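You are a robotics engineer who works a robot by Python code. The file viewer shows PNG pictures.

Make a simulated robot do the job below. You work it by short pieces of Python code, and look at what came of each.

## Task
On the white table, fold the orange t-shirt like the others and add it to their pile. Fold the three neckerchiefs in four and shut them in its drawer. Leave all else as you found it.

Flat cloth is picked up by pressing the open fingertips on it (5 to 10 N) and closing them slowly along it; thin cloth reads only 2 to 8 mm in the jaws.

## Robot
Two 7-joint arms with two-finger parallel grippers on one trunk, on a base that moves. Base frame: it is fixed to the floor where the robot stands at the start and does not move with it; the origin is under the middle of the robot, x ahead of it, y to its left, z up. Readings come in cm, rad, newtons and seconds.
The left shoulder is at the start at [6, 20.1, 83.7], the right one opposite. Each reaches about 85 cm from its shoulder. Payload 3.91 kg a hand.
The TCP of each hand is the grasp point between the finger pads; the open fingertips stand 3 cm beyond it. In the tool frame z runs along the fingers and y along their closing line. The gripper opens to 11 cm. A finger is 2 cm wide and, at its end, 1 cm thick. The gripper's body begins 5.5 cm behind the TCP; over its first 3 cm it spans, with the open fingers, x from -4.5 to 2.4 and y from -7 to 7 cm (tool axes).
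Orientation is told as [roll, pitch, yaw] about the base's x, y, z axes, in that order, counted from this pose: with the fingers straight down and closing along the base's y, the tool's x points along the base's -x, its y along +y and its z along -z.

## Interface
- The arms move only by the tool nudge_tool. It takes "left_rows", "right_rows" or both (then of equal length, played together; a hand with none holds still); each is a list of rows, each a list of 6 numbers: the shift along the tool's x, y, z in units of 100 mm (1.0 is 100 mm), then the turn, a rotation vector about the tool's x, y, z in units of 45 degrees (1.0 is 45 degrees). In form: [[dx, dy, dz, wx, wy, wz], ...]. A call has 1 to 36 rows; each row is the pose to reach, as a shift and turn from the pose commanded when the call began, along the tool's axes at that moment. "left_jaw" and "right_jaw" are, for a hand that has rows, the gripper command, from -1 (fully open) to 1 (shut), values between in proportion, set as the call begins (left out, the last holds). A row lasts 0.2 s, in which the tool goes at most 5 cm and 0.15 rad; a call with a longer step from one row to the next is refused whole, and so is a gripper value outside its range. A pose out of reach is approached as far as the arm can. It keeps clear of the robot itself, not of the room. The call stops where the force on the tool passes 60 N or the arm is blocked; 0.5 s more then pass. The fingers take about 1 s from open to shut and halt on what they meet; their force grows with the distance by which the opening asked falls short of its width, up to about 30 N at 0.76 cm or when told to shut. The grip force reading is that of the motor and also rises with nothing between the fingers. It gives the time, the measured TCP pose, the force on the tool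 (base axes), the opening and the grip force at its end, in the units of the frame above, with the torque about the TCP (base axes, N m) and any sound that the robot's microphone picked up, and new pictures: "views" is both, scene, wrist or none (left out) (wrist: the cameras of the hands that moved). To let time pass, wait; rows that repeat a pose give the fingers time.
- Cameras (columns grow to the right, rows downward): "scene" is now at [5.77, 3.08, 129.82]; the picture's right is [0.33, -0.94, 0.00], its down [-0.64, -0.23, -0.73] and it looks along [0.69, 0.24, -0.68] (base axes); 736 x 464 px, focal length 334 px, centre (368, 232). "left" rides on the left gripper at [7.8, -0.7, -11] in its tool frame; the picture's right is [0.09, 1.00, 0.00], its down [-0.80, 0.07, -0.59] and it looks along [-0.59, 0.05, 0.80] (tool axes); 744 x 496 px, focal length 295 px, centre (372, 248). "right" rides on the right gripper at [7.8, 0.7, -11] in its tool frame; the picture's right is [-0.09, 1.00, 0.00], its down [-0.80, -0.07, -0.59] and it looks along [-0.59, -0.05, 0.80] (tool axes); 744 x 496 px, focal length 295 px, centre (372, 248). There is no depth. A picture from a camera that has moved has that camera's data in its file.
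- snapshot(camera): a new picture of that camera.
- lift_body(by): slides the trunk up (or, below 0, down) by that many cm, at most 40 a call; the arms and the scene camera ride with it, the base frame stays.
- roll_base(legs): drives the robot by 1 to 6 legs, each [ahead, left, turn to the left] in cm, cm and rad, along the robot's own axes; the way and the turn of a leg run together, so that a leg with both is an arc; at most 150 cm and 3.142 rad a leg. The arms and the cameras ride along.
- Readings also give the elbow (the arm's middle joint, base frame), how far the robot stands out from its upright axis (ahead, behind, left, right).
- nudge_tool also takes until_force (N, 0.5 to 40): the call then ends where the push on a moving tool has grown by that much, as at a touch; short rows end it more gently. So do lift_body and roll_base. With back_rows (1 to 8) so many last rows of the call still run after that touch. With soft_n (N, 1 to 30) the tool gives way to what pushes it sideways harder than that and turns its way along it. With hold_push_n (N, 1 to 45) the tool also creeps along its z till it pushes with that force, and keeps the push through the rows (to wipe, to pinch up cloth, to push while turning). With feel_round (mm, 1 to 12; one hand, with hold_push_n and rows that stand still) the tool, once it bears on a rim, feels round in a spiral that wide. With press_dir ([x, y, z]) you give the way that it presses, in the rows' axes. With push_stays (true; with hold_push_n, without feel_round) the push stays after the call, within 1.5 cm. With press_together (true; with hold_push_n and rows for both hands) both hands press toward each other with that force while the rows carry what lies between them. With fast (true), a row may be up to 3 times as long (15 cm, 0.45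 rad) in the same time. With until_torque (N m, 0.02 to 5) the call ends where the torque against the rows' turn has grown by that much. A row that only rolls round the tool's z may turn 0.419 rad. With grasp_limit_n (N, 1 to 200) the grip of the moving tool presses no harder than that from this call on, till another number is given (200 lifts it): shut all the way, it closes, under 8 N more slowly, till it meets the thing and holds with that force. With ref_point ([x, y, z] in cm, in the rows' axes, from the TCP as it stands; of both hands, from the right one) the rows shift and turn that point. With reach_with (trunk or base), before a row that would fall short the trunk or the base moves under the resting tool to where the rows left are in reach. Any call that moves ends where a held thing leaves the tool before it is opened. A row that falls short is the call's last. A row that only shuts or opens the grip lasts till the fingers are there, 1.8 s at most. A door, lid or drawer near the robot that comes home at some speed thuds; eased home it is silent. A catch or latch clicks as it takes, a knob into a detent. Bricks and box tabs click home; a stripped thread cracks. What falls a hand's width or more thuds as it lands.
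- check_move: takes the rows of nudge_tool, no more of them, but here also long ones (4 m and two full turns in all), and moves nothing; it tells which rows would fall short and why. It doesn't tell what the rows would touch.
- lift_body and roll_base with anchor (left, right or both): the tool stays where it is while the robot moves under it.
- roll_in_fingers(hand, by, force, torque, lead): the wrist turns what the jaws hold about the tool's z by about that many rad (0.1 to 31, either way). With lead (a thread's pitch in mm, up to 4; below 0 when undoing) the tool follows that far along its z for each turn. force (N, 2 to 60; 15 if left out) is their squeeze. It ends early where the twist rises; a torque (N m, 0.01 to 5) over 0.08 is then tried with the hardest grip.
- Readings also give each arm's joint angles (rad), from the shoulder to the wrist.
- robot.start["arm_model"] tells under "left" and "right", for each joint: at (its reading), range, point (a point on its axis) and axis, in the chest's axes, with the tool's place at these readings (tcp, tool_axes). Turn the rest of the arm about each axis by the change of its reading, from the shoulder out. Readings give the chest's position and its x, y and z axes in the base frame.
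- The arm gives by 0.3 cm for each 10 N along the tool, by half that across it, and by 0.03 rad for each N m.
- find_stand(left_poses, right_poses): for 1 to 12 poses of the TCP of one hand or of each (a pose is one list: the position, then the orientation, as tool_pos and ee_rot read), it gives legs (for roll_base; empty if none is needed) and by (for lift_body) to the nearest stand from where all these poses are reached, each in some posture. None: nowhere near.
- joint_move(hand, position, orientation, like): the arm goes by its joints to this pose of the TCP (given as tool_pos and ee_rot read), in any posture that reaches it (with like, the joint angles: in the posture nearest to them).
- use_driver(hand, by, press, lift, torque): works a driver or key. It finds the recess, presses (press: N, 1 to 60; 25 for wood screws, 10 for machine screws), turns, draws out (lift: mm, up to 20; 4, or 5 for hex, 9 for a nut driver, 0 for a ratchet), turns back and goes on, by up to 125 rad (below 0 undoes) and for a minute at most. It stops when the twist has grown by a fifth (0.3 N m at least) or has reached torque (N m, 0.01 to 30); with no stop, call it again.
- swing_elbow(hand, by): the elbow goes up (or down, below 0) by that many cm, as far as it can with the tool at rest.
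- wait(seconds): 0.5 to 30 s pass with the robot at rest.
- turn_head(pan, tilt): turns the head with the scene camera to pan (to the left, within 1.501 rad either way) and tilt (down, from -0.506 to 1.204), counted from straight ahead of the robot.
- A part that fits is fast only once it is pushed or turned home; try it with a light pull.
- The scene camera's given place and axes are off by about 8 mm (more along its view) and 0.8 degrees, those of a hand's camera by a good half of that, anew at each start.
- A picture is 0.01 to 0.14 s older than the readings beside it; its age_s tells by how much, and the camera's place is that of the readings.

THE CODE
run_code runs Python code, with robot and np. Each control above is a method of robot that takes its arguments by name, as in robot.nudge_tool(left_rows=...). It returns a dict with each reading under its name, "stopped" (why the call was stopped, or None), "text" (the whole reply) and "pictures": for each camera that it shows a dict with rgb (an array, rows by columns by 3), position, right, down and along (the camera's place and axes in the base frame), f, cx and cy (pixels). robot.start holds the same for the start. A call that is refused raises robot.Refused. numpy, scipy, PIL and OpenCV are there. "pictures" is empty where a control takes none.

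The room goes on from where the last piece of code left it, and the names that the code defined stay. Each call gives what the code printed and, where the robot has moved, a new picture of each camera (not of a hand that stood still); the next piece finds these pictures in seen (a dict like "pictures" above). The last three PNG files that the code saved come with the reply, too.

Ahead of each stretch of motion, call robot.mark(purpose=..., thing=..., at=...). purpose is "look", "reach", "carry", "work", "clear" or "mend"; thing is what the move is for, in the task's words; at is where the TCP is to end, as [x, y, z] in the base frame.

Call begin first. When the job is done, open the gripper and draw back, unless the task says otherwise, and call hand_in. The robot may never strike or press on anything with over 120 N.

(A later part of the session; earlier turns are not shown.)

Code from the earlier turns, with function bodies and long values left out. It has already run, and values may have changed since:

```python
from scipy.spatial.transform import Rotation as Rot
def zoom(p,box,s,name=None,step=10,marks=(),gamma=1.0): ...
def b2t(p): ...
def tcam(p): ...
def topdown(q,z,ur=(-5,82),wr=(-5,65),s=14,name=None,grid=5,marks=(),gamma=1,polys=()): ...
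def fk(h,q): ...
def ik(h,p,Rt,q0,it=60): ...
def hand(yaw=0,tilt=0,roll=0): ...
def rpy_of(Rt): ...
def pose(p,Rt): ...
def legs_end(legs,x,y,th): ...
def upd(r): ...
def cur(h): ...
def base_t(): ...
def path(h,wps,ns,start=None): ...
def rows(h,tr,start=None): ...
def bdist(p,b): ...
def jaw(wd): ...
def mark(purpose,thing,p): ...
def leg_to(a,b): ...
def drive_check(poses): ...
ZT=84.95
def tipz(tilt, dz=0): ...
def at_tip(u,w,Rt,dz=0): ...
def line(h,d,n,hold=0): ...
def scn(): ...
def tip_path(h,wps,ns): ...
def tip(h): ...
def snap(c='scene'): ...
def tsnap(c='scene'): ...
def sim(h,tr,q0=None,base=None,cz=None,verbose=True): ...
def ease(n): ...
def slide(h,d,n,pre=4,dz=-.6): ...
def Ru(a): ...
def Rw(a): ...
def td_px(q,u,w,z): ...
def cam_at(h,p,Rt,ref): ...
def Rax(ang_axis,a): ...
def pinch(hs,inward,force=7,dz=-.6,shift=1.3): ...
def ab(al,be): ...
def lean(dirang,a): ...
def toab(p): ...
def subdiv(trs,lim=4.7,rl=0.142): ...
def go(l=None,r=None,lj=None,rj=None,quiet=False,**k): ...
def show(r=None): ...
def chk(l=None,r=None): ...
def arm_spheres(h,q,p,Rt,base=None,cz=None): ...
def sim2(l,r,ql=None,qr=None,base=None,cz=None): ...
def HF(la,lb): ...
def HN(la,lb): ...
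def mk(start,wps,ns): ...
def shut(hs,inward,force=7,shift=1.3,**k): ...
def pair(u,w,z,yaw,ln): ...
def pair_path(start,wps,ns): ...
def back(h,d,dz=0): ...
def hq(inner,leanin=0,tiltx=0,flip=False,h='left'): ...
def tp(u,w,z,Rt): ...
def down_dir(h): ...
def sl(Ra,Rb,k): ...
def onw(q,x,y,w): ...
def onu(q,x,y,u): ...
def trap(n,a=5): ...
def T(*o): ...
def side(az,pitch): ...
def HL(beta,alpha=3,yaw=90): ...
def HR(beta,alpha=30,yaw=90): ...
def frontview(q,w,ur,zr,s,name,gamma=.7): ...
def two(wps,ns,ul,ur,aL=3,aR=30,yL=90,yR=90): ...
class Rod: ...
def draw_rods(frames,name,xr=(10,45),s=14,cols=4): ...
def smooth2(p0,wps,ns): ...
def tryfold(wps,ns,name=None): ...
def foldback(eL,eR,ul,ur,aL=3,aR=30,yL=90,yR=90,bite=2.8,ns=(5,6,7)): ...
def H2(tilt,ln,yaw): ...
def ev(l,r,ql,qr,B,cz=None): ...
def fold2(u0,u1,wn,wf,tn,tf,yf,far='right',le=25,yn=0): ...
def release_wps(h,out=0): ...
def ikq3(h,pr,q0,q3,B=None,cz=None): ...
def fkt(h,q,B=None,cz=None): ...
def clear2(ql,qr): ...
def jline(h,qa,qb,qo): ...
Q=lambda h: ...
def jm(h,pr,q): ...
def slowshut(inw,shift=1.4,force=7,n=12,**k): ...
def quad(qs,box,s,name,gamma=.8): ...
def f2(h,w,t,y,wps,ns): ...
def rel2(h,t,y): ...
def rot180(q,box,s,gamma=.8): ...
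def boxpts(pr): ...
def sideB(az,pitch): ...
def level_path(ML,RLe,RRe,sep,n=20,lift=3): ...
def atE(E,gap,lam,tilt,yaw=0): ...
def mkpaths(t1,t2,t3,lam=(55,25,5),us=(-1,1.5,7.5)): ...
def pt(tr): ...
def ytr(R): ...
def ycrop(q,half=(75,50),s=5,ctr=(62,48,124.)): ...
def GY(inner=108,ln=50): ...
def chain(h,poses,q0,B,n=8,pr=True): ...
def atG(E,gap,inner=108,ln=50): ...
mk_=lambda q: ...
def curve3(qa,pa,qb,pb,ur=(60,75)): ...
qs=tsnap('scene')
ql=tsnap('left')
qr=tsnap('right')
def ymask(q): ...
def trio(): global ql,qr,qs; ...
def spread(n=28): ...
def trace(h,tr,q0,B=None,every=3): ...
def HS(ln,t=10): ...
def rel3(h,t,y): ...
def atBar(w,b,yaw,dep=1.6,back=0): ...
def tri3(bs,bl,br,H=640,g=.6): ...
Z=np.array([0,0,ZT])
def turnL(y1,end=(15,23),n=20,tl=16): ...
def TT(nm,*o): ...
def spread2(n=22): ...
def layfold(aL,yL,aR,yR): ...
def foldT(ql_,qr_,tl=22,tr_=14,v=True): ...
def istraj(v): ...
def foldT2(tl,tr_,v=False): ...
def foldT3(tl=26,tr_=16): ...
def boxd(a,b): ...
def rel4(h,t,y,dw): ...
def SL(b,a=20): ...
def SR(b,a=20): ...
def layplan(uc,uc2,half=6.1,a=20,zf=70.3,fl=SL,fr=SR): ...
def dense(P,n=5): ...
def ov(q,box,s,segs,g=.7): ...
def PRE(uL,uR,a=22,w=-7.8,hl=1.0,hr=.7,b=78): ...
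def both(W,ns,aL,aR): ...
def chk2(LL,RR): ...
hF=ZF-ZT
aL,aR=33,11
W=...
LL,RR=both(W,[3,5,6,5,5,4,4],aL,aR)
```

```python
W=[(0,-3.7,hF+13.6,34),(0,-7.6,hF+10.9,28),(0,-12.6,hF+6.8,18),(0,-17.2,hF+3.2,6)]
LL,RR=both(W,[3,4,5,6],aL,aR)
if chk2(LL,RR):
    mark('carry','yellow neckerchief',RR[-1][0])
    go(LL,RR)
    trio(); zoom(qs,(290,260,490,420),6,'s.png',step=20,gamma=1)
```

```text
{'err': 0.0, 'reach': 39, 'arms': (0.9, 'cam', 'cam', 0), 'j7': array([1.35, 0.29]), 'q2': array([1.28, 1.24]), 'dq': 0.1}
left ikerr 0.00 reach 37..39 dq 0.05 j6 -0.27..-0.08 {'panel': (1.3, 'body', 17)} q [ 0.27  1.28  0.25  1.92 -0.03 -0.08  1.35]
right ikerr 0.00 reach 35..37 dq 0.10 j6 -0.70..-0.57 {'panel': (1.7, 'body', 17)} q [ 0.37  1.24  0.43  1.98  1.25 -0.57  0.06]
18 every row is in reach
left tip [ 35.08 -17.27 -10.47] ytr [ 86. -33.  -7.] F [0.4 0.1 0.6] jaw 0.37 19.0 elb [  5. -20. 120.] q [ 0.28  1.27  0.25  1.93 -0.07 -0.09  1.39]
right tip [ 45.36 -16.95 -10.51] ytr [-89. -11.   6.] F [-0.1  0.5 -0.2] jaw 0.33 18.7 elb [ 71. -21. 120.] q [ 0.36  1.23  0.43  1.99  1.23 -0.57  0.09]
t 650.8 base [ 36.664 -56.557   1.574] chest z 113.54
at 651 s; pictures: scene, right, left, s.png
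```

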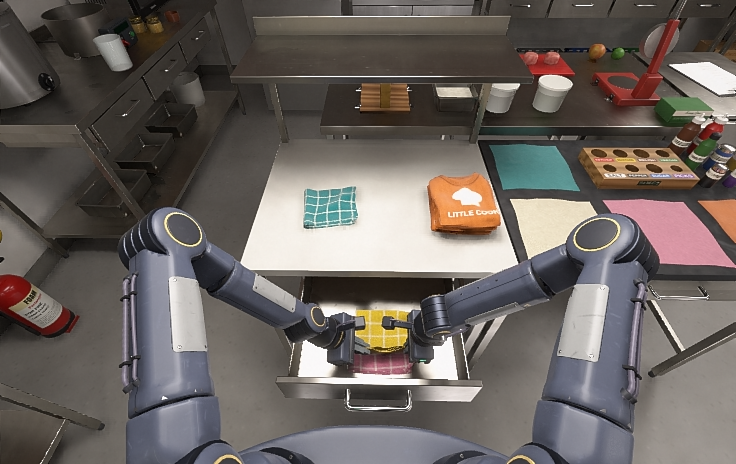

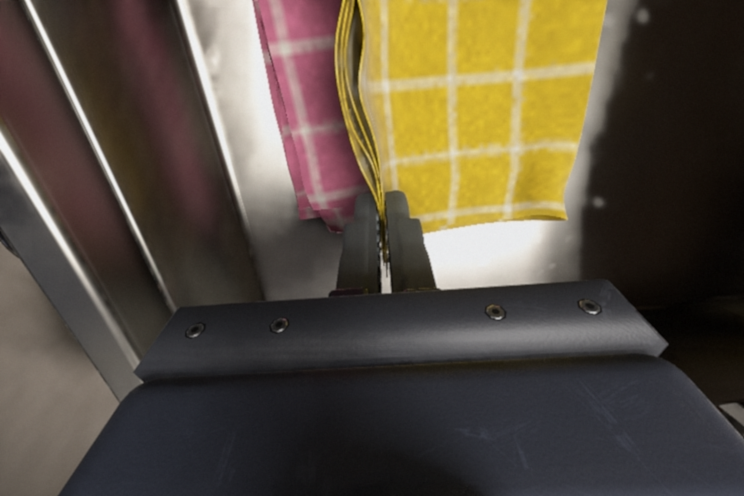

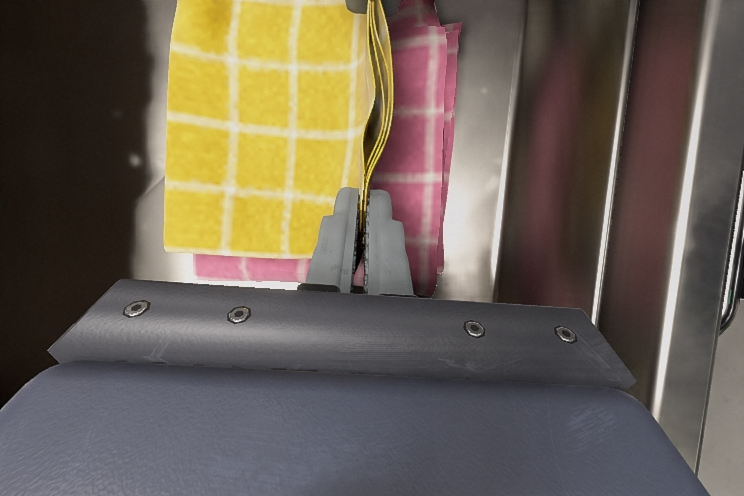

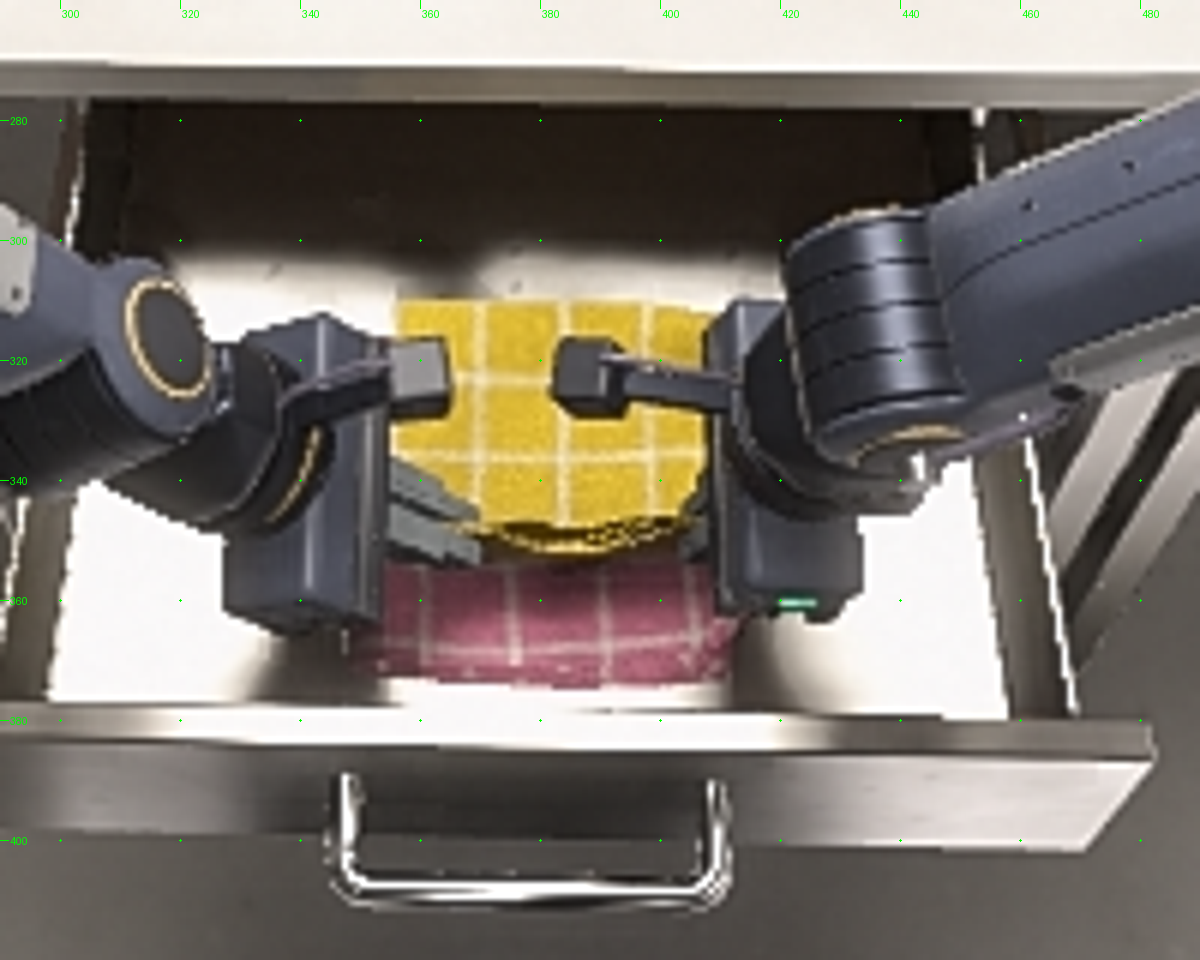

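```python
W=[(0,-17.8,hF+3.2,3),(0,-18.9,hF+3.5,-1),(0,-18.7,hF+7,0),(-.5,-16,hF+13,12)]
L1,R1=both(W,[2,3,3,3],aL,aR)
RT=H2(30,0,5)
tl,tr_=tip('left'),tip('right')
Lw=[(tl[0]+du,w-.15,z,SL(b,aL)) for du,w,z,b in W]; Rw2=[(tr_[0]+du,w+.15,z,SR(b,aR)) for du,w,z,b in W]
R0_=Lw[-1][3]
Lw+=[(31,-8,6,sl(R0_,RT,.25)),(25,10,7,sl(R0_,RT,.8)),(22.6,20.3,4.2,RT)]
Rw2+=[(45.5,-13.5,2.5,SR(28,10)),(45,-11,2.5,SR(62,15)),(44,-10,1.0,SR(77,20))]
ns=[2,3,3,3,4,7,4]
LL=tip_path('left',Lw,ns); RR=tip_path('right',Rw2,ns)
ok=chk2(LL,RR); print(trace('left',LL,Q('left'),every=3)); print(trace('right',RR,Q('right'),every=3))
```

```text
{'err': 0.0, 'reach': 60, 'arms': (0.8, 'cam', 'cam', 9), 'j7': array([1.46, 0.74]), 'q2': array([1.29, 1.48]), 'dq': 0.17}
left ikerr 0.00 reach 33..60 dq 0.14 j6 -0.07..0.62 {'panel': (0.5, 'body', 5)} q [-0.06  1.29  0.04  0.81 -0.67  0.62  0.52]
right ikerr 0.00 reach 25..37 dq 0.17 j6 -1.47..-0.55 {'panel': (1.5, 'body', 3)} q [ 0.56  1.48  0.29  2.18 -0.6  -1.47  0.74]
26 every row is in reach
   0 [ 0.27  1.27  0.25  1.91 -0.06 -0.05  1.4 ] [  5. -20. 120.] 0.0
   3 [ 0.25  1.26  0.24  1.91 -0.03  0.02  1.42] [  5. -20. 121.] 0.0
   6 [ 0.23  1.2   0.24  1.95 -0.01  0.05  1.44] [  5. -20. 123.] 0.0
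   9 [ 0.21  1.04  0.28  2.07 -0.01 -0.04  1.44] [  5. -22. 128.] 0.0
   12 [ 0.05  0.83  0.19  2.01 -0.04  0.13  1.4 ] [  7. -26. 135.] 0.0
   15 [-0.07  0.8   0.07  1.78 -0.2   0.38  1.3 ] [ 10. -27. 136.] 0.0
   18 [-0.13  0.89  0.01  1.53 -0.4   0.5   1.11] [ 12. -25. 135.] 0.0
   21 [-0.14  1.01 -0.02  1.28 -0.57  0.55  0.88] [ 14. -22. 132.] 0.0
   24 [-0.08  1.2   0.02  0.95 -0.65  0.6   0.62] [ 15. -19. 126.] 0.0
   25 [-0.06  1.29  0.04  0.81 -0.67  0.62  0.52] [ 15. -18. 123.] 0.0
(array([-0.059,  1.285,  0.042,  0.809, -0.672,  0.622,  0.52 ]), np.float64(0.14), np.float64(0.0))
   0 [ 0.35  1.23  0.42  1.97  1.32 -0.55  0.02] [ 71. -21. 120.] 0.0
   3 [ 0.35  1.22  0.42  1.96  1.49 -0.55 -0.12] [ 71. -21. 121.] 0.0
   6 [ 0.35  1.17  0.46  1.98  1.58 -0.58 -0.18] [ 71. -21. 122.] 0.0
   9 [ 0.31  1.    0.51  2.1   1.47 -0.57 -0.02] [ 71. -23. 128.] 0.0
   12 [ 0.3   0.92  0.55  2.2   1.14 -0.63  0.28] [ 71. -25. 130.] 0.0
   15 [ 0.38  0.97  0.6   2.29  0.71 -0.83  0.55] [ 73. -25. 128.] 0.0
   18 [ 0.46  1.14  0.56  2.35  0.26 -1.11  0.69] [ 75. -23. 122.] 0.0
   21 [ 0.52  1.31  0.45  2.34 -0.16 -1.35  0.72] [ 75. -22. 116.] 0.0
   24 [ 0.55  1.44  0.33  2.23 -0.5  -1.44  0.74] [ 75. -22. 112.] 0.0
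   25 [ 0.56  1.48  0.29  2.18 -0.6  -1.47  0.74] [ 75. -22. 110.] 0.0
(array([ 0.561,  1.481,  0.29 ,  2.185, -0.597, -1.47 ,  0.744]), np.float64(0.17), np.float64(0.0))
at 651 s; pictures: scene
```

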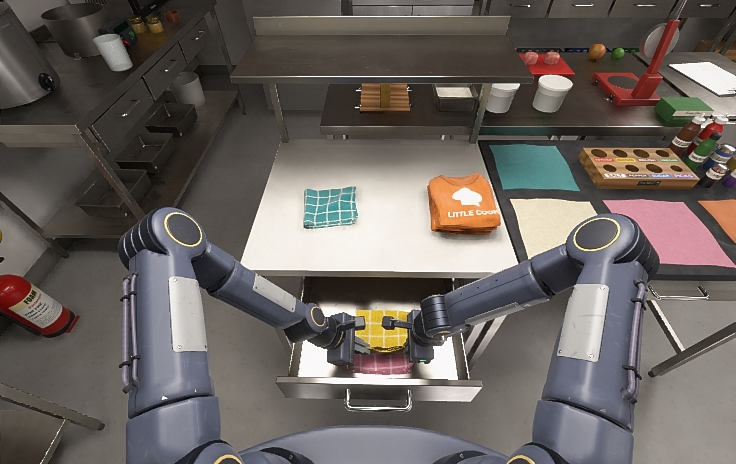

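```python
mark('clear','yellow neckerchief',LL[10][0])
go(LL,RR,lj=jaw(3.4),rj=jaw(3.4))
trio(); zoom(qs,(290,260,490,420),5,'s.png',step=20,gamma=1)
topdown(ql,ZT+.4,(10,36),(10,36),30,'t.png',grid=2)
```

```text
left tip [22.76 20.37  4.28] ytr [ 5. 30. -3.] F [ 0.7 -0.4  0. ] jaw 3.37 0.1 elb [ 15. -18. 124.] q [-0.06  1.27  0.04  0.83 -0.69  0.62  0.53]
right tip [ 43.99 -10.07   1.03] ytr [-70.  -4.  78.] F [-0.9  0.9  0.7] jaw 3.44 0.1 elb [ 75. -22. 110.] q [ 0.57  1.49  0.3   2.19 -0.61 -1.48  0.73]
t 656.5 base [ 36.664 -56.557   1.574] chest z 113.55
at 656 s; pictures: scene, right, left, s.png, t.png
```

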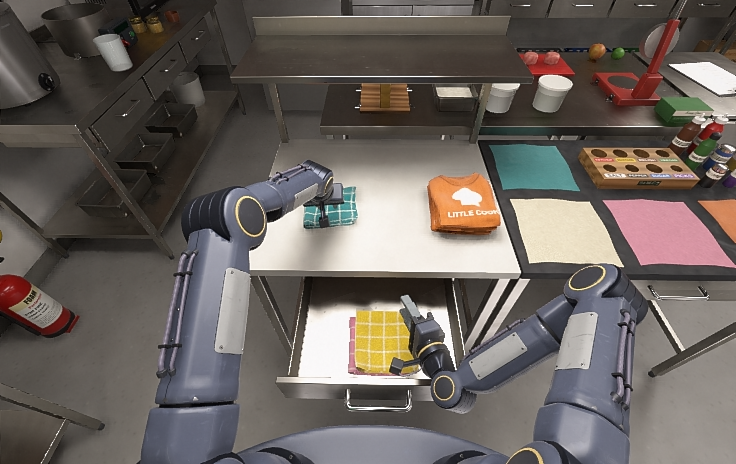

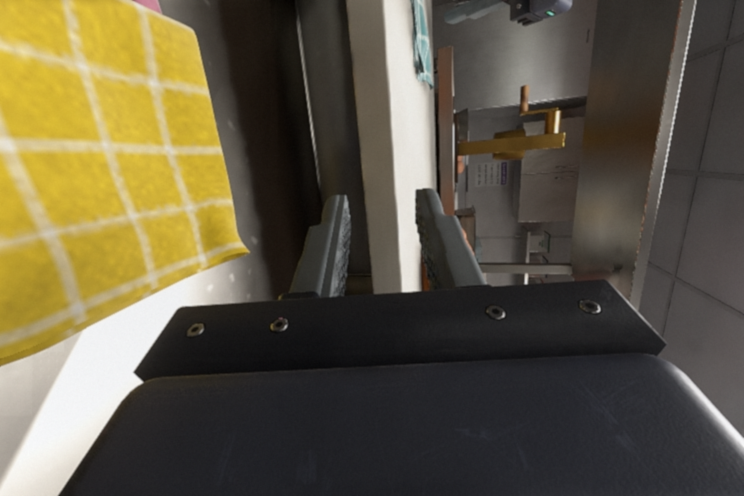

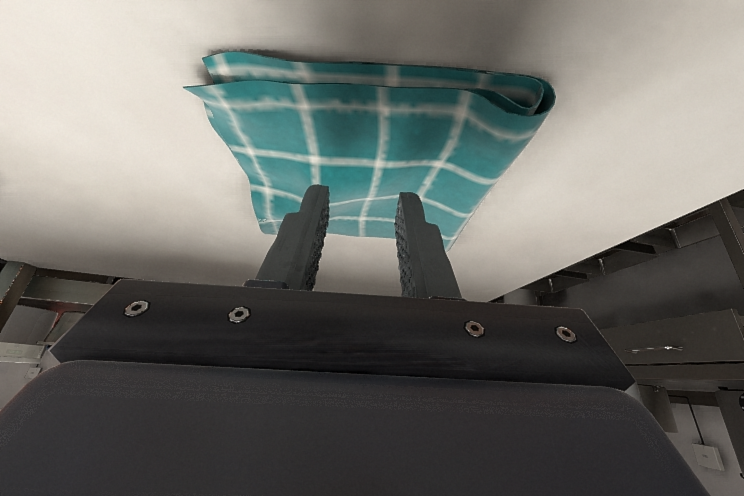

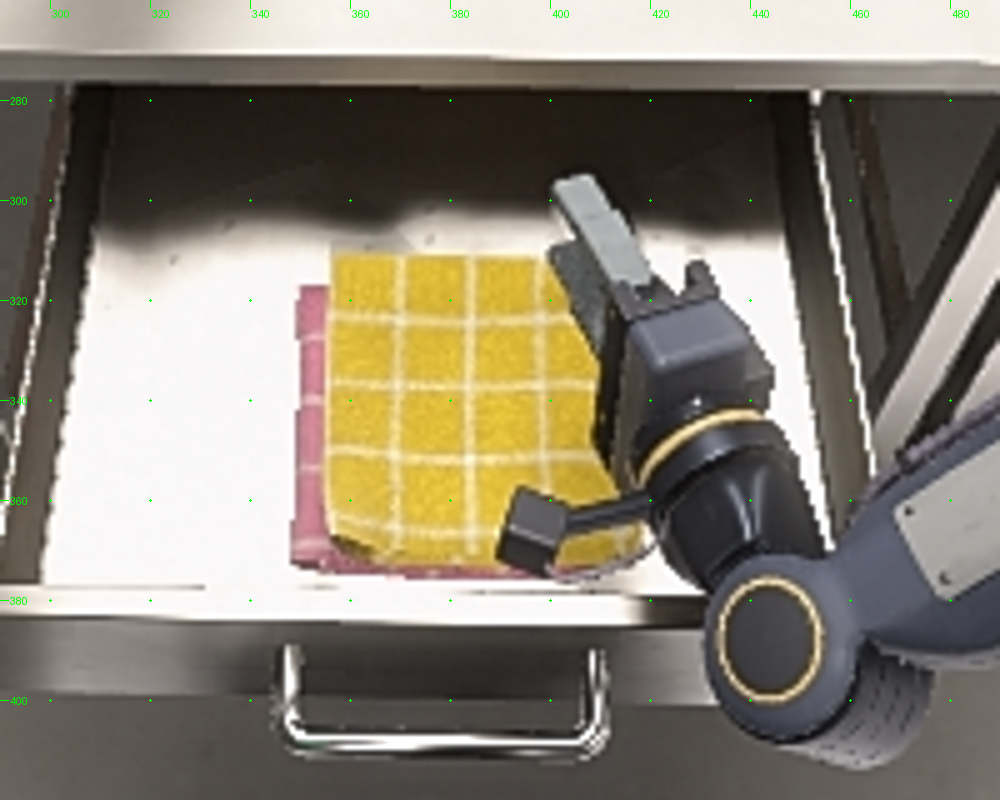

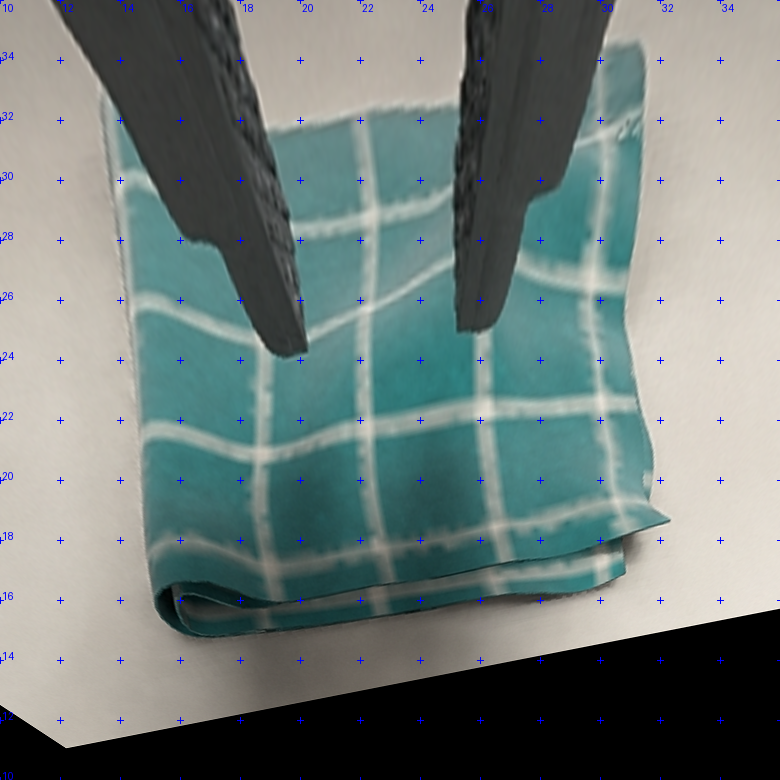

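```python
def RTy(y,t=32): return Rot.from_euler('z',np.radians(y)).as_matrix()@hand(0,t)
LL=tip_path('left',[(23,21.6,3.0,RTy(7)),(23,22.1,1.85,RTy(7))],[3,2])
if chk2(LL,[cur('right')]*5):
    mark('reach','teal neckerchief',LL[-1][0])
    go(LL,None,lj=jaw(7.5),quiet=True)
    t0=tip('left')+Z+[0,0,-.95]
    tr=[tp(*t0,RTy(7))]*5+[tp(*(t0+np.array([3.8,-7,0])*k),RTy(7-3*k)) for k in trap(11,3)]
    mark('carry','teal neckerchief',(34,2,ZT+3.5))
    go(tr,None,hold_push_n=4.5,press_dir=down_dir('left'))
    trio(); topdown(ql,ZT+.4,(14,40),(2,28),30,'t.png',grid=2); topdown(qs,ZT+.4,(10,44),(0,34),24,'s.png',grid=2)
```

```text
{'err': 0.0, 'reach': 61, 'arms': (23.7, 'cam', 'fi', 4), 'j7': array([0.62, 0.73]), 'q2': array([1.4 , 1.49]), 'dq': 0.03}
left ikerr 0.00 reach 60..61 dq 0.06 j6 0.63..0.63 {} q [-0.09  1.4  -0.01  0.67 -0.71  0.63  0.6 ]
right ikerr 0.00 reach 30..30 dq 0.01 j6 -1.47..-1.47 {'panel': (1.8, 'body', 4)} q [ 0.57  1.49  0.3   2.18 -0.61 -1.47  0.73]
5 every row is in reach
left tip [26.84 15.22  0.87] ytr [ 4. 32. -0.] F [-0.6  0.5  4.5] jaw 7.47 0.1 elb [ 21. -20. 127.] q [-0.26  1.25 -0.22  1.14 -0.77  0.36  0.89]
right tip [ 44.03 -10.06   1.05] ytr [-70.  -4.  78.] F [-0.6  0.4  0.8] jaw 3.44 0.0 elb [ 75. -22. 110.] q [ 0.57  1.49  0.3   2.19 -0.61 -1.48  0.73]
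t 661.7 base [ 36.664 -56.557   1.574] chest z 113.56
at 662 s; pictures: scene, left, t.png, s.png
```

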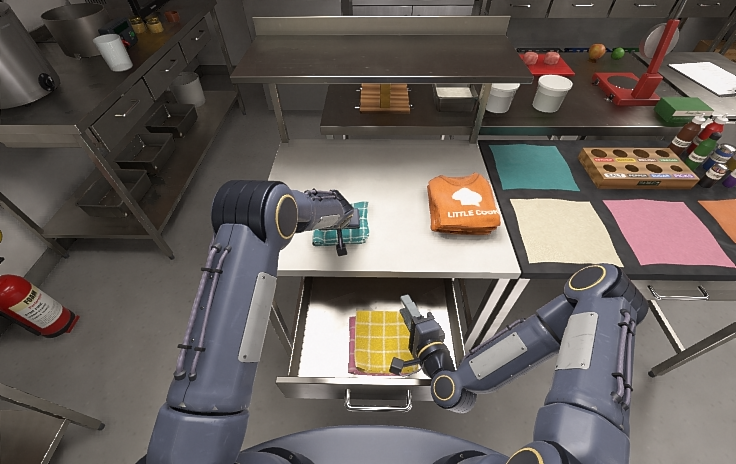

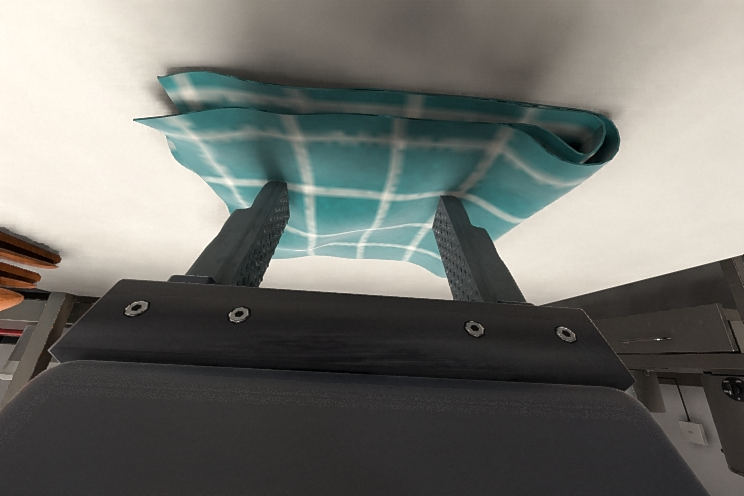

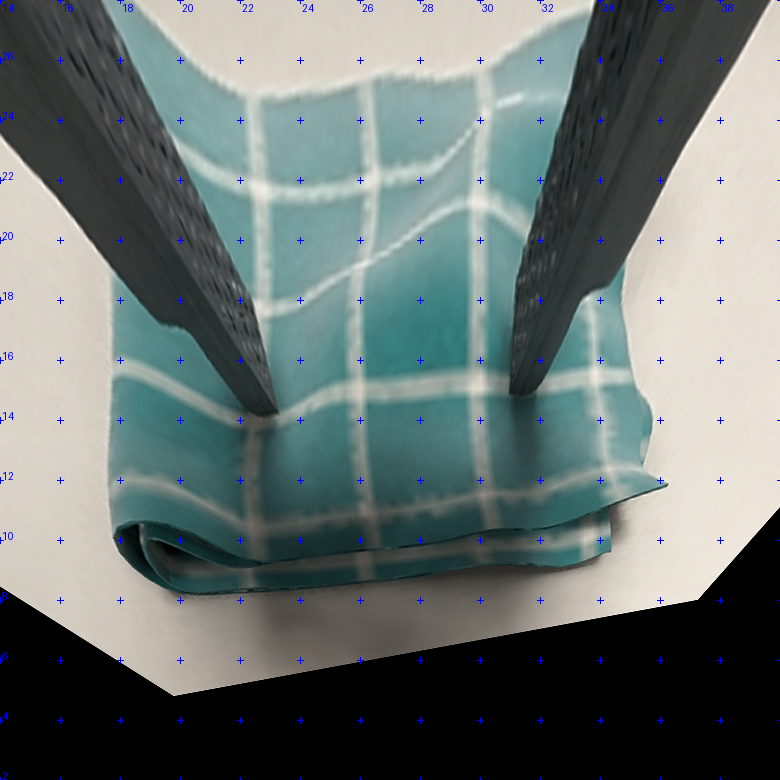

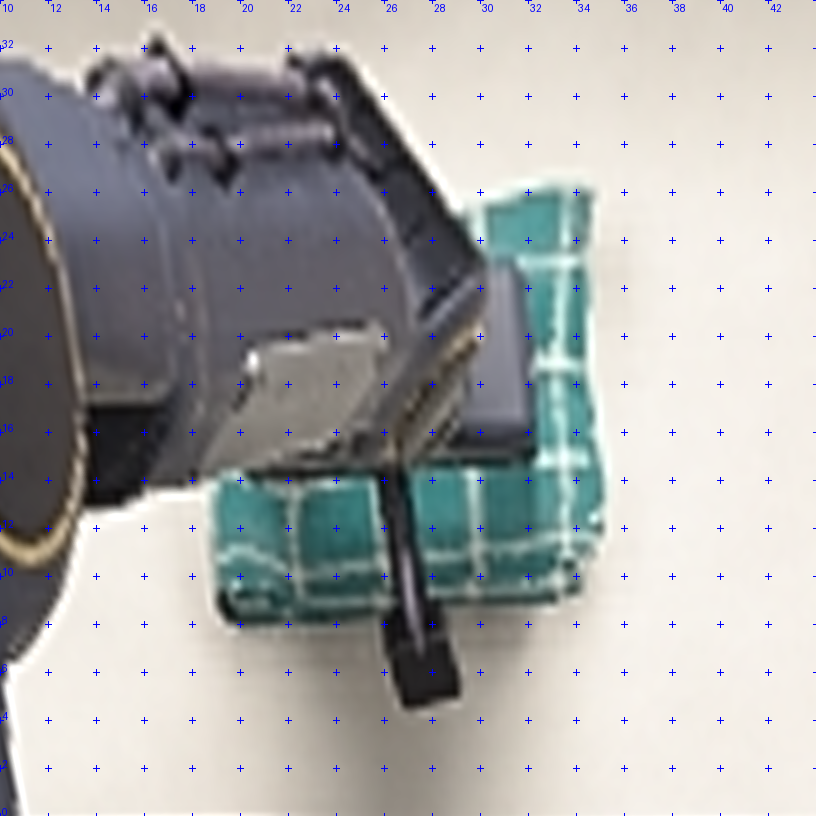

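```python
t0=tip('left')+Z
d=np.array([34.8,2.9,0])-[t0[0],t0[1],0]
tr=[tp(*(t0+d*k),RTy(4-6*k)) for k in trap(18,3)]
if chk2(tr,[cur('right')]*len(tr)):
    mark('carry','teal neckerchief',tr[-1][0])
    go(tr,None,hold_push_n=4.5,press_dir=down_dir('left'))
    trio(); topdown(ql,ZT,(22,48),(-8,12),36,'t.png',grid=2); zoom(qr,(320,0,470,250),4,'r.png',step=20,gamma=.6)
```

```text
{'err': 0.0, 'reach': 55, 'arms': (7.9, 'cam', 'fi', 17), 'j7': array([1.22, 0.73]), 'q2': array([1.25, 1.49]), 'dq': 0.04}
left ikerr 0.00 reach 46..55 dq 0.04 j6 0.07..0.38 {} q [-0.7   1.21 -0.53  1.59 -0.78  0.07  1.22]
right ikerr 0.00 reach 30..30 dq 0.01 j6 -1.47..-1.47 {'panel': (1.8, 'body', 17)} q [ 0.57  1.49  0.3   2.18 -0.61 -1.47  0.73]
18 every row is in reach
left tip [34.79  2.87  0.86] ytr [-2. 32.  0.] F [-0.5  0.2  4.9] jaw 7.47 0.0 elb [ 32. -27. 132.] q [-0.72  1.22 -0.56  1.6  -0.74  0.06  1.2 ]
right tip [ 44.05 -10.08   1.05] ytr [-70.  -5.  78.] F [-0.7  0.6  0.7] jaw 3.44 0.1 elb [ 75. -22. 110.] q [ 0.57  1.49  0.3   2.19 -0.61 -1.48  0.73]
t 665.6 base [ 36.664 -56.557   1.574] chest z 113.56
at 666 s; pictures: scene, left, t.png, r.png
```

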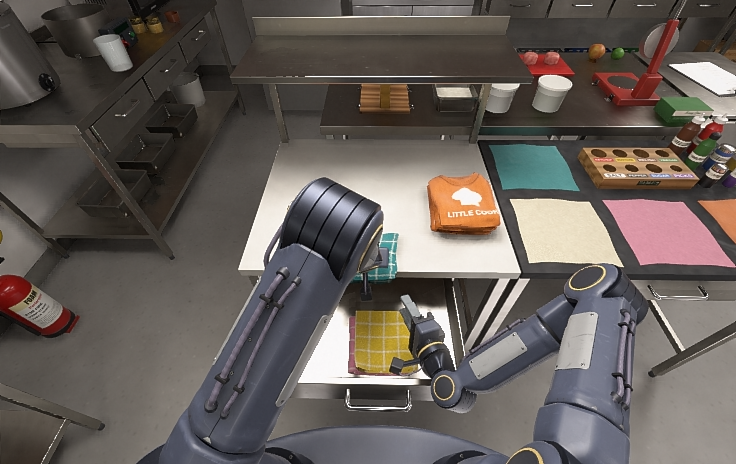

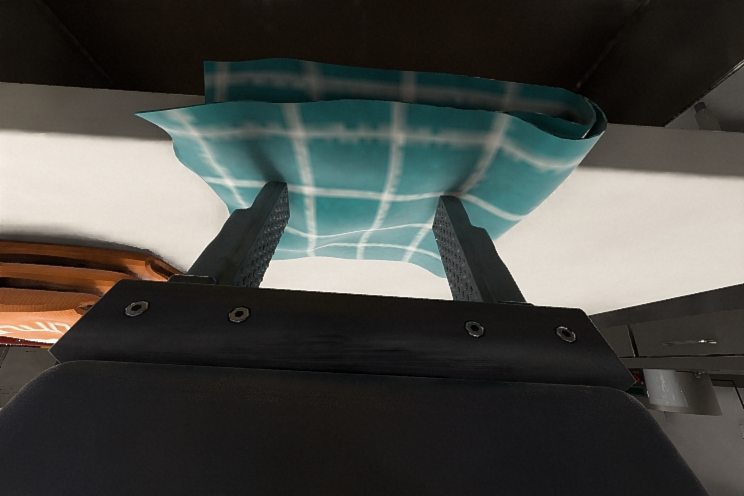

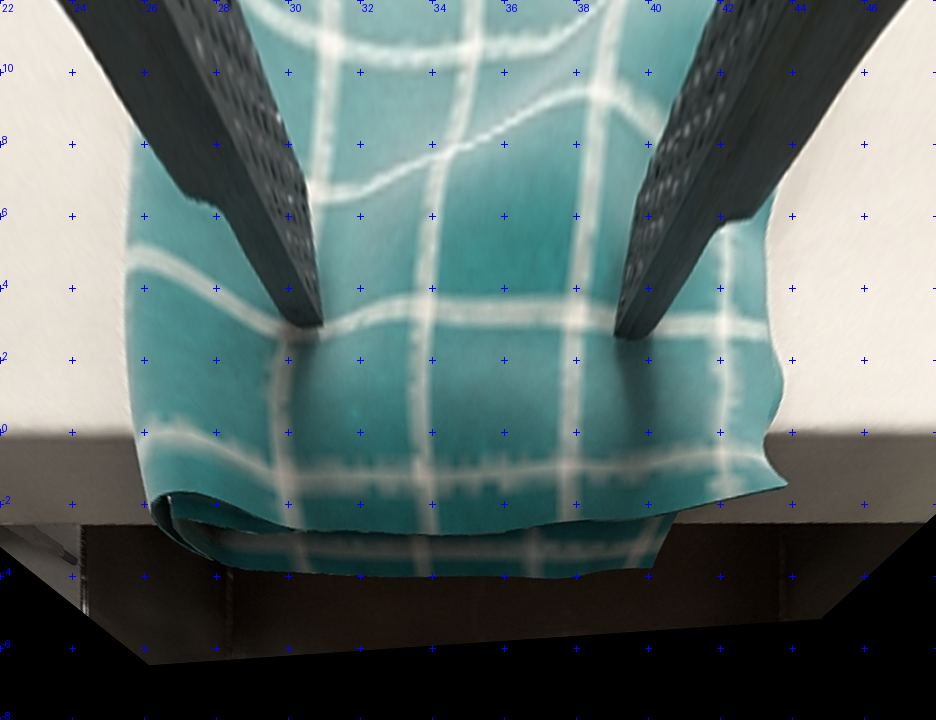

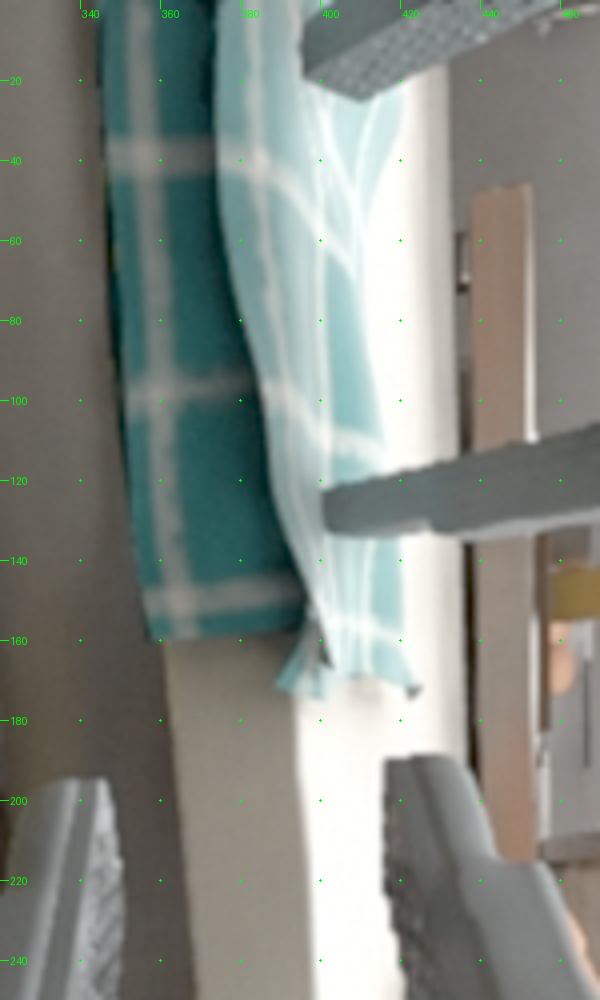

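```python
print('bottom R',T((ql,204,61),(qr,357.5,160))-Z)
print('top R',T((ql,135,112),(qr,403.5,167))-Z)
print('3rd R',[ (onu(qr,388.5,171.5,u)-Z).round(1) for u in(42.5,43,43.5)])
print('bottom mid',T((ql,310,62),(qr,351,99))-Z, 'top mid',T((ql,291,103),(qr,386,97))-Z)
print('bottom mid2',T((ql,408,70),(qr,346,39))-Z, 'top mid2',T((ql,398,101),(qr,374,38))-Z)
aL,aR=23,21
pl=(27.2,-7.8,.9,SL(77,aL)); PL=tp(pl[0],pl[1],ZT+pl[2],pl[3])
u0,w0,z0=tip('left')
LL=tip_path('left',[(u0-.3,w0-.2,3.6,RTy(-2)),(30,-3,8,hand(20,38))],[3,4]); chk2(LL,[cur('right')]*7); qm=trace('left',LL,Q('left'),every=0)[0]
for q3 in(.3,.45):
    qL,e,el=ikq3('left',PL,[.4,1.55,.3,2.05,-.46,-1.5,.8],q3); print(qL.round(2),e,el)
    jline('left',qm,qL,Q('right'))
    print([ (lambda p,R_:(p+R_@[0,0,3]-Z).round(1).tolist())(*fkt('left',qm+(qL-qm)*k)) for k in np.linspace(0,1,7)])
LC=tip_path('left',[(u0-.3,w0-.2,3.6,RTy(-2)),(30,-3,6.5,sl(RTy(-2),pl[3],.35)),(27,-8,4,sl(RTy(-2),pl[3],.82)),pl],[3,5,7,4]); chk2(LC,[cur('right')]*19); trace('left',LC,Q('left'),every=3)
```

```text
[41.53 -2.03 82.51] [[2.2, -1.6], [1.0, 1.0]]
bottom R [41.529 -2.034 -2.436]
[42.31 -3.02 86.28] [[1.9, -1.5], [0.8, 0.6]]
top R [42.307 -3.02   1.325]
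3rd R [array([42.5, -2.8,  0.1]), array([43. , 12.2, -3. ]), array([43.5, 27.2, -6.1])]
[37.25 -2.4  82.59] [[3.2, -2.0], [1.2, 1.8]]
[37.52 -2.9  85.3 ] [[2.5, -1.7], [0.9, 1.3]]
bottom mid [37.246 -2.397 -2.361] top mid [37.519 -2.9    0.353]
[33.42 -2.37 82.61] [[3.5, -1.6], [0.8, 2.3]]
[33.84 -2.76 84.71] [[3.7, -1.7], [0.8, 2.3]]
bottom mid2 [33.416 -2.365 -2.339] top mid2 [33.84  -2.765 -0.235]
{'err': 0.0, 'reach': 45, 'arms': (7.9, 'cam', 'bo', 5), 'j7': array([1.51, 0.74]), 'q2': array([1.19, 1.49]), 'dq': 0.1}
left ikerr 0.00 reach 39..45 dq 0.10 j6 0.09..0.14 {} q [-1.08  1.16 -0.84  1.86 -0.56  0.14  1.51]
right ikerr 0.00 reach 30..30 dq 0.01 j6 -1.47..-1.47 {'panel': (1.8, 'body', 6)} q [ 0.58  1.49  0.29  2.18 -0.61 -1.47  0.74]
7 every row is in reach
[ 0.64  1.4   0.3   2.13 -0.69 -1.29  0.83] 0.0001599308370863575 [ -4. -24. 112.]
left lowest tip -10.5 arms 5.5 {'top': (4.4, 'fi'), 'panel': (1.4, 'cam'), 'wallL': (1.7, 'bo'), 'floor': (2.3, 'fi')} dq [ 1.72  0.24  1.14  0.26 -0.14 -1.42 -0.68]
[[30.0, -3.0, 8.0], [29.0, -6.6, -1.9], [30.1, -11.1, -8.3], [32.6, -14.2, -10.5], [34.5, -14.3, -8.9], [33.3, -11.6, -4.6], [27.2, -7.8, 0.9]]
[ 0.82  1.47  0.45  2.13 -0.73 -1.15  0.66] 0.0001413353015930585 [ -8. -28. 108.]
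left lowest tip -12.6 arms 5.2 {'top': (4.6, 'fi'), 'panel': (-0.2, 'bo'), 'wallL': (1.7, 'bo'), 'floor': (0.3, 'fi')} dq [ 1.9   0.31  1.29  0.26 -0.17 -1.29 -0.85]
[[30.0, -3.0, 8.0], [28.3, -7.6, -3.2], [29.5, -13.5, -10.3], [32.8, -17.4, -12.6], [35.6, -17.2, -10.4], [34.6, -13.1, -5.3], [27.2, -7.8, 0.9]]
{'err': 0.0, 'reach': 45, 'arms': (7.3, 'cam', 'cam', 18), 'j7': array([1.51, 0.74]), 'q2': array([1.41, 1.49]), 'dq': 0.15}
left ikerr 0.00 reach 28..45 dq 0.15 j6 -1.70..0.12 {'panel': (3.9, 'flange', 18), 'wallL': (1.7, 'body', 18)} q [-0.1   1.41 -0.33  2.13 -0.36 -1.7   1.51]
right ikerr 0.00 reach 30..30 dq 0.01 j6 -1.47..-1.47 {'panel': (1.8, 'body', 18)} q [ 0.58  1.49  0.29  2.18 -0.61 -1.47  0.74]
19 every row is in reach
   0 [-0.71  1.19 -0.52  1.6  -0.75  0.09  1.18] [ 31. -27. 133.] 0.0
   3 [-0.71  1.1  -0.54  1.69 -0.73  0.01  1.21] [ 30. -28. 135.] 0.0
   6 [-0.73  1.01 -0.68  1.98 -0.59 -0.43  1.28] [ 28. -29. 137.] 0.0
   9 [-0.61  1.01 -0.65  2.16 -0.48 -0.82  1.31] [ 26. -27. 136.] 0.0
   12 [-0.4   1.11 -0.55  2.25 -0.42 -1.24  1.36] [ 22. -23. 132.] 0.0
   15 [-0.22  1.26 -0.43  2.22 -0.38 -1.53  1.44] [ 20. -19. 126.] 0.0
   18 [-0.1   1.41 -0.33  2.13 -0.36 -1.7   1.51] [ 18. -18. 120.] 0.0
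at 666 s; pictures: scene
```

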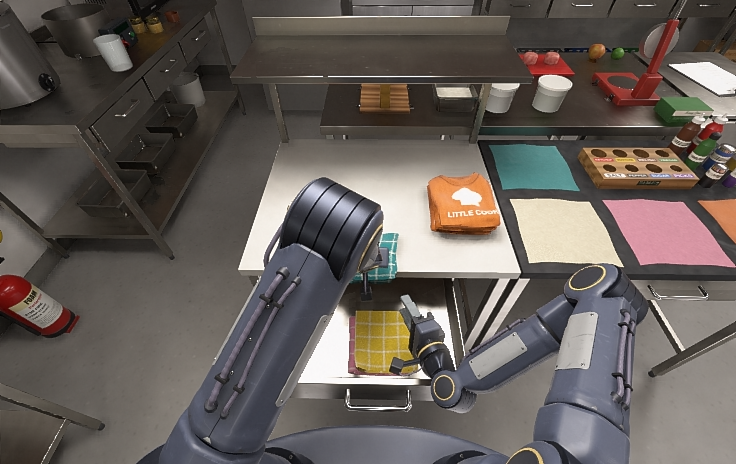

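```python
pl=(27.8,-7.6,.5,SL(77,aL)); pr=(41.4,-7.6,-.4,SR(77,aR))
LL=tip_path('left',[(u0-.3,w0-.2,3.6,RTy(-2)),(30,-3,6.5,sl(RTy(-2),pl[3],.35)),(27.6,-8,4,sl(RTy(-2),pl[3],.82)),pl],[3,5,7,4])
c=cur('right'); RR=[c]*11+tip_path('right',[pr],[8])
ok=chk2(LL,RR); e,a,b=ev(LL,RR,Q('left'),Q('right'),base_t())
uL,uR=29.3,39.7
W=[(0,-1,0,78),(0,-1,2.5,74),(0,-1.8,8,56),(.5,-3.3,13.5,38),(3,-7.5,14,22),(6,-8.2,9,17),(7,-4.3,hF+16,29),(7,-3.7,hF+14,34),(7,-7.6,hF+11.5,28),(7,-12.6,hF+7.5,18),(7,-17.2,hF+4,6),(7,-18.9,hF+4.3,-1),(7,-18,hF+12,5)]
Ls=mk(LL[-1],[(uL+du,w,z,SL(b_,aL)) for du,w,z,b_ in W],[5]*len(W)); Rs=mk(RR[-1],[(uR+du,w,z,SR(b_,aR)) for du,w,z,b_ in W],[5]*len(W))
print(ev(Ls,Rs,a,b,base_t())[0]); trace('left',Ls,a,every=5); trace('right',Rs,b,every=5)
```

```text
{'err': 0.0, 'reach': 45, 'arms': (4.1, 'cam', 'cam', 18), 'j7': array([1.51, 0.75]), 'q2': array([1.43, 1.53]), 'dq': 0.15}
left ikerr 0.00 reach 28..45 dq 0.15 j6 -1.70..0.12 {'panel': (3.7, 'flange', 18), 'wallL': (1.7, 'body', 18)} q [-0.12  1.43 -0.32  2.11 -0.34 -1.7   1.51]
right ikerr 0.00 reach 30..33 dq 0.01 j6 -1.47..-1.40 {'panel': (1.8, 'body', 10)} q [ 0.52  1.53  0.34  2.07 -0.56 -1.4   0.75]
19 every row is in reach
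{'err': 0.0, 'reach': 38, 'arms': (0.9, 'cam', 'cam', 64), 'j7': array([2.33, 0.79]), 'q2': array([1.42, 1.52]), 'dq': 0.56}
   0 [-0.13  1.42 -0.32  2.05 -0.33 -1.63  1.53] [ 19. -18. 120.] 0.0
   5 [-0.15  1.4  -0.3   1.92 -0.31 -1.48  1.57] [ 19. -18. 121.] 0.0
   10 [-0.2   1.22 -0.31  2.02 -0.31 -1.29  1.63] [ 18. -20. 127.] 0.0
   15 [-0.29  0.84 -0.29  2.1  -0.4  -0.69  1.83] [ 15. -27. 137.] 0.0
   20 [-0.13  0.6   0.02  2.01 -0.61 -0.04  2.1 ] [  9. -32. 141.] 0.0
   25 [-0.04  0.6   0.25  1.96 -0.52  0.29  2.13] [  8. -32. 140.] 0.0
   30 [-0.16  0.78  0.11  1.93 -0.56  0.15  2.22] [ 12. -27. 138.] 0.0
   35 [-0.37  1.   -0.21  1.89 -0.54 -0.26  2.23] [ 20. -24. 134.] 0.0
   40 [-0.41  1.08 -0.28  1.89 -0.48 -0.39  2.19] [ 22. -24. 133.] 0.0
   45 [-0.39  1.1  -0.24  1.95 -0.49 -0.37  2.22] [ 22. -23. 132.] 0.0
   50 [-0.3   1.17 -0.15  1.96 -0.54 -0.28  2.26] [ 20. -21. 129.] 0.0
   55 [-0.15  1.21 -0.02  1.93 -0.61 -0.1   2.3 ] [ 17. -19. 126.] 0.0
   60 [-0.08  1.19  0.07  1.93 -0.63  0.02  2.3 ] [ 15. -20. 126.] 0.0
   64 [-0.16  0.97  0.07  2.05 -0.6   0.04  2.33] [ 14. -23. 133.] 0.0
   0 [ 0.5   1.52  0.37  2.02 -0.53 -1.35  0.76] [ 72. -21. 110.] 0.0
   5 [ 0.44  1.5   0.42  1.9  -0.46 -1.23  0.79] [ 71. -20. 111.] 0.0
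   10 [ 0.42  1.35  0.5   2.   -0.26 -1.12  0.77] [ 72. -20. 116.] 0.0
   15 [ 0.31  0.99  0.6   2.08  0.33 -0.73  0.71] [ 71. -24. 128.] 0.0
   20 [-0.08  0.64  0.2   2.    1.22 -0.17  0.3 ] [ 65. -31. 140.] 0.0
   25 [ 0.26  0.62  0.56  1.98  2.21 -0.42 -0.71] [ 71. -32. 138.] 0.0
   30 [ 0.3   0.72  0.45  1.98  2.11 -0.3  -0.72] [ 72. -29. 135.] 0.0
   35 [-0.26  0.91 -0.36  1.95  2.17  0.36 -0.63] [ 57. -25. 135.] 0.0
   40 [-0.31  1.01 -0.45  1.96  2.32  0.49 -0.75] [ 55. -23. 134.] 0.0
   45 [-0.28  1.03 -0.42  2.02  2.29  0.47 -0.72] [ 55. -23. 133.] 0.0
   50 [-0.19  1.09 -0.34  2.03  2.18  0.38 -0.62] [ 57. -21. 130.] 0.0
   55 [ 0.04  1.11 -0.1   2.    1.87  0.12 -0.41] [ 63. -20. 127.] 0.0
   60 [ 0.35  1.1   0.25  1.99  1.83 -0.22 -0.5 ] [ 72. -22. 124.] 0.0
   64 [ 0.34  0.89  0.34  2.12  1.89 -0.25 -0.49] [ 72. -26. 131.] 0.0
at 666 s; pictures: scene
```

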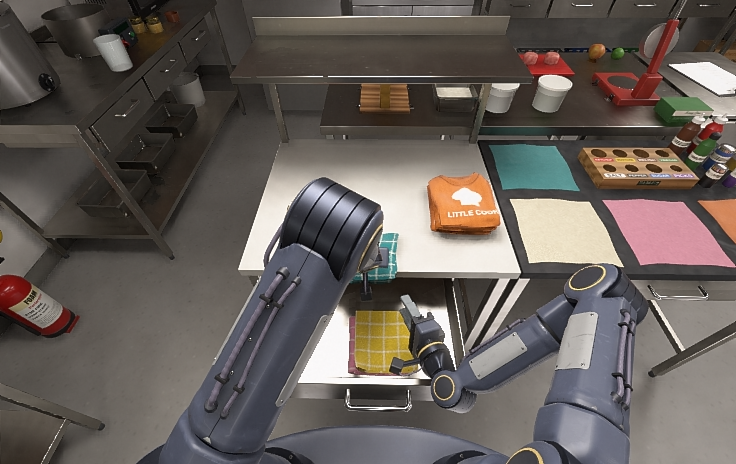

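```python
for aL,aR in((30,14),(33,11)):
    pl=(27.6,-7.6,.6,SL(75,aL)); pr=(40.6,-7.6,-.4,SR(77,aR))
    LL=tip_path('left',[(u0-.3,w0-.2,3.6,RTy(-2)),(30,-3,6.5,sl(RTy(-2),pl[3],.35)),(27.6,-8,4,sl(RTy(-2),pl[3],.82)),pl],[3,5,7,4])
    c=cur('right'); RR=[c]*11+tip_path('right',[pr],[8])
    ok=chk2(LL,RR); e,a,b=ev(LL,RR,Q('left'),Q('right'),base_t())
    Ls=mk(LL[-1],[(uL+du,w,z,SL(b_,aL)) for du,w,z,b_ in W],[5]*len(W)); Rs=mk(RR[-1],[(uR+du,w,z,SR(b_,aR)) for du,w,z,b_ in W],[5]*len(W))
    print(ev(Ls,Rs,a,b,base_t())); sim('left',Ls,a); sim('right',Rs,b)
```

```text
{'err': 0.0, 'reach': 45, 'arms': (3.7, 'cam', 'cam', 18), 'j7': array([1.47, 0.74]), 'q2': array([1.35, 1.62]), 'dq': 0.13}
left ikerr 0.00 reach 29..45 dq 0.13 j6 -1.57..0.12 {'wallL': (1.1, 'body', 18)} q [ 0.02  1.35 -0.29  2.09 -0.59 -1.57  1.47]
right ikerr 0.00 reach 30..33 dq 0.02 j6 -1.54..-1.47 {'panel': (1.8, 'body', 10)} q [ 0.48  1.62  0.41  2.07 -0.43 -1.54  0.64]
19 every row is in reach
({'err': 0.03, 'reach': 39, 'arms': (0.9, 'cam', 'cam', 4), 'j7': array([2.97, 0.68]), 'q2': array([1.58, 1.6 ]), 'dq': 0.39}, array([ 0.684,  1.411,  0.974,  2.06 , -1.769,  0.785,  2.937]), array([ 0.447,  0.976,  0.578,  2.119,  1.602, -0.564, -0.21 ]))
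left ikerr 0.00 reach 33..39 dq 0.39 j6 -1.52..0.79 {'panel': (0.7, 'body', 57), 'wallL': (1.0, 'body', 0)} q [ 0.68  1.41  0.97  2.06 -1.77  0.79  2.94]
right ikerr 0.00 reach 32..38 dq 0.17 j6 -1.49..-0.53 {'panel': (1.6, 'body', 56)} q [ 0.45  0.98  0.58  2.12  1.6  -0.56 -0.21]
{'err': 0.0, 'reach': 45, 'arms': (3.8, 'cam', 'cam', 18), 'j7': array([1.46, 0.74]), 'q2': array([1.32, 1.65]), 'dq': 0.13}
left ikerr 0.00 reach 29..45 dq 0.13 j6 -1.52..0.12 {'panel': (3.9, 'wrist', 18), 'wallL': (0.9, 'body', 18)} q [ 0.08  1.32 -0.27  2.07 -0.7  -1.52  1.46]
right ikerr 0.00 reach 30..34 dq 0.03 j6 -1.60..-1.47 {'panel': (1.8, 'body', 10)} q [ 0.47  1.65  0.44  2.06 -0.39 -1.6   0.61]
19 every row is in reach
({'err': 17.12, 'reach': 39, 'arms': (1.0, 'cam', 'cam', 4), 'j7': array([2.97, 0.64]), 'q2': array([1.36, 1.64]), 'dq': 0.52}, array([ 0.228,  1.04 ,  0.368,  2.06 , -1.449,  0.085,  2.929]), array([ 0.564,  1.09 ,  0.772,  2.116,  1.504, -0.808, -0.168]))
left ikerr 0.03 reach 34..39 dq 0.52 j6 -1.48..0.09 {'panel': (0.6, 'body', 58), 'wallL': (0.6, 'body', 0)} q [ 0.23  1.04  0.37  2.06 -1.45  0.09  2.93]
right ikerr 0.00 reach 32..38 dq 0.16 j6 -1.54..-0.76 {'panel': (1.8, 'body', 56)} q [ 0.56  1.09  0.77  2.12  1.5  -0.81 -0.17]
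at 666 s; pictures: scene
```

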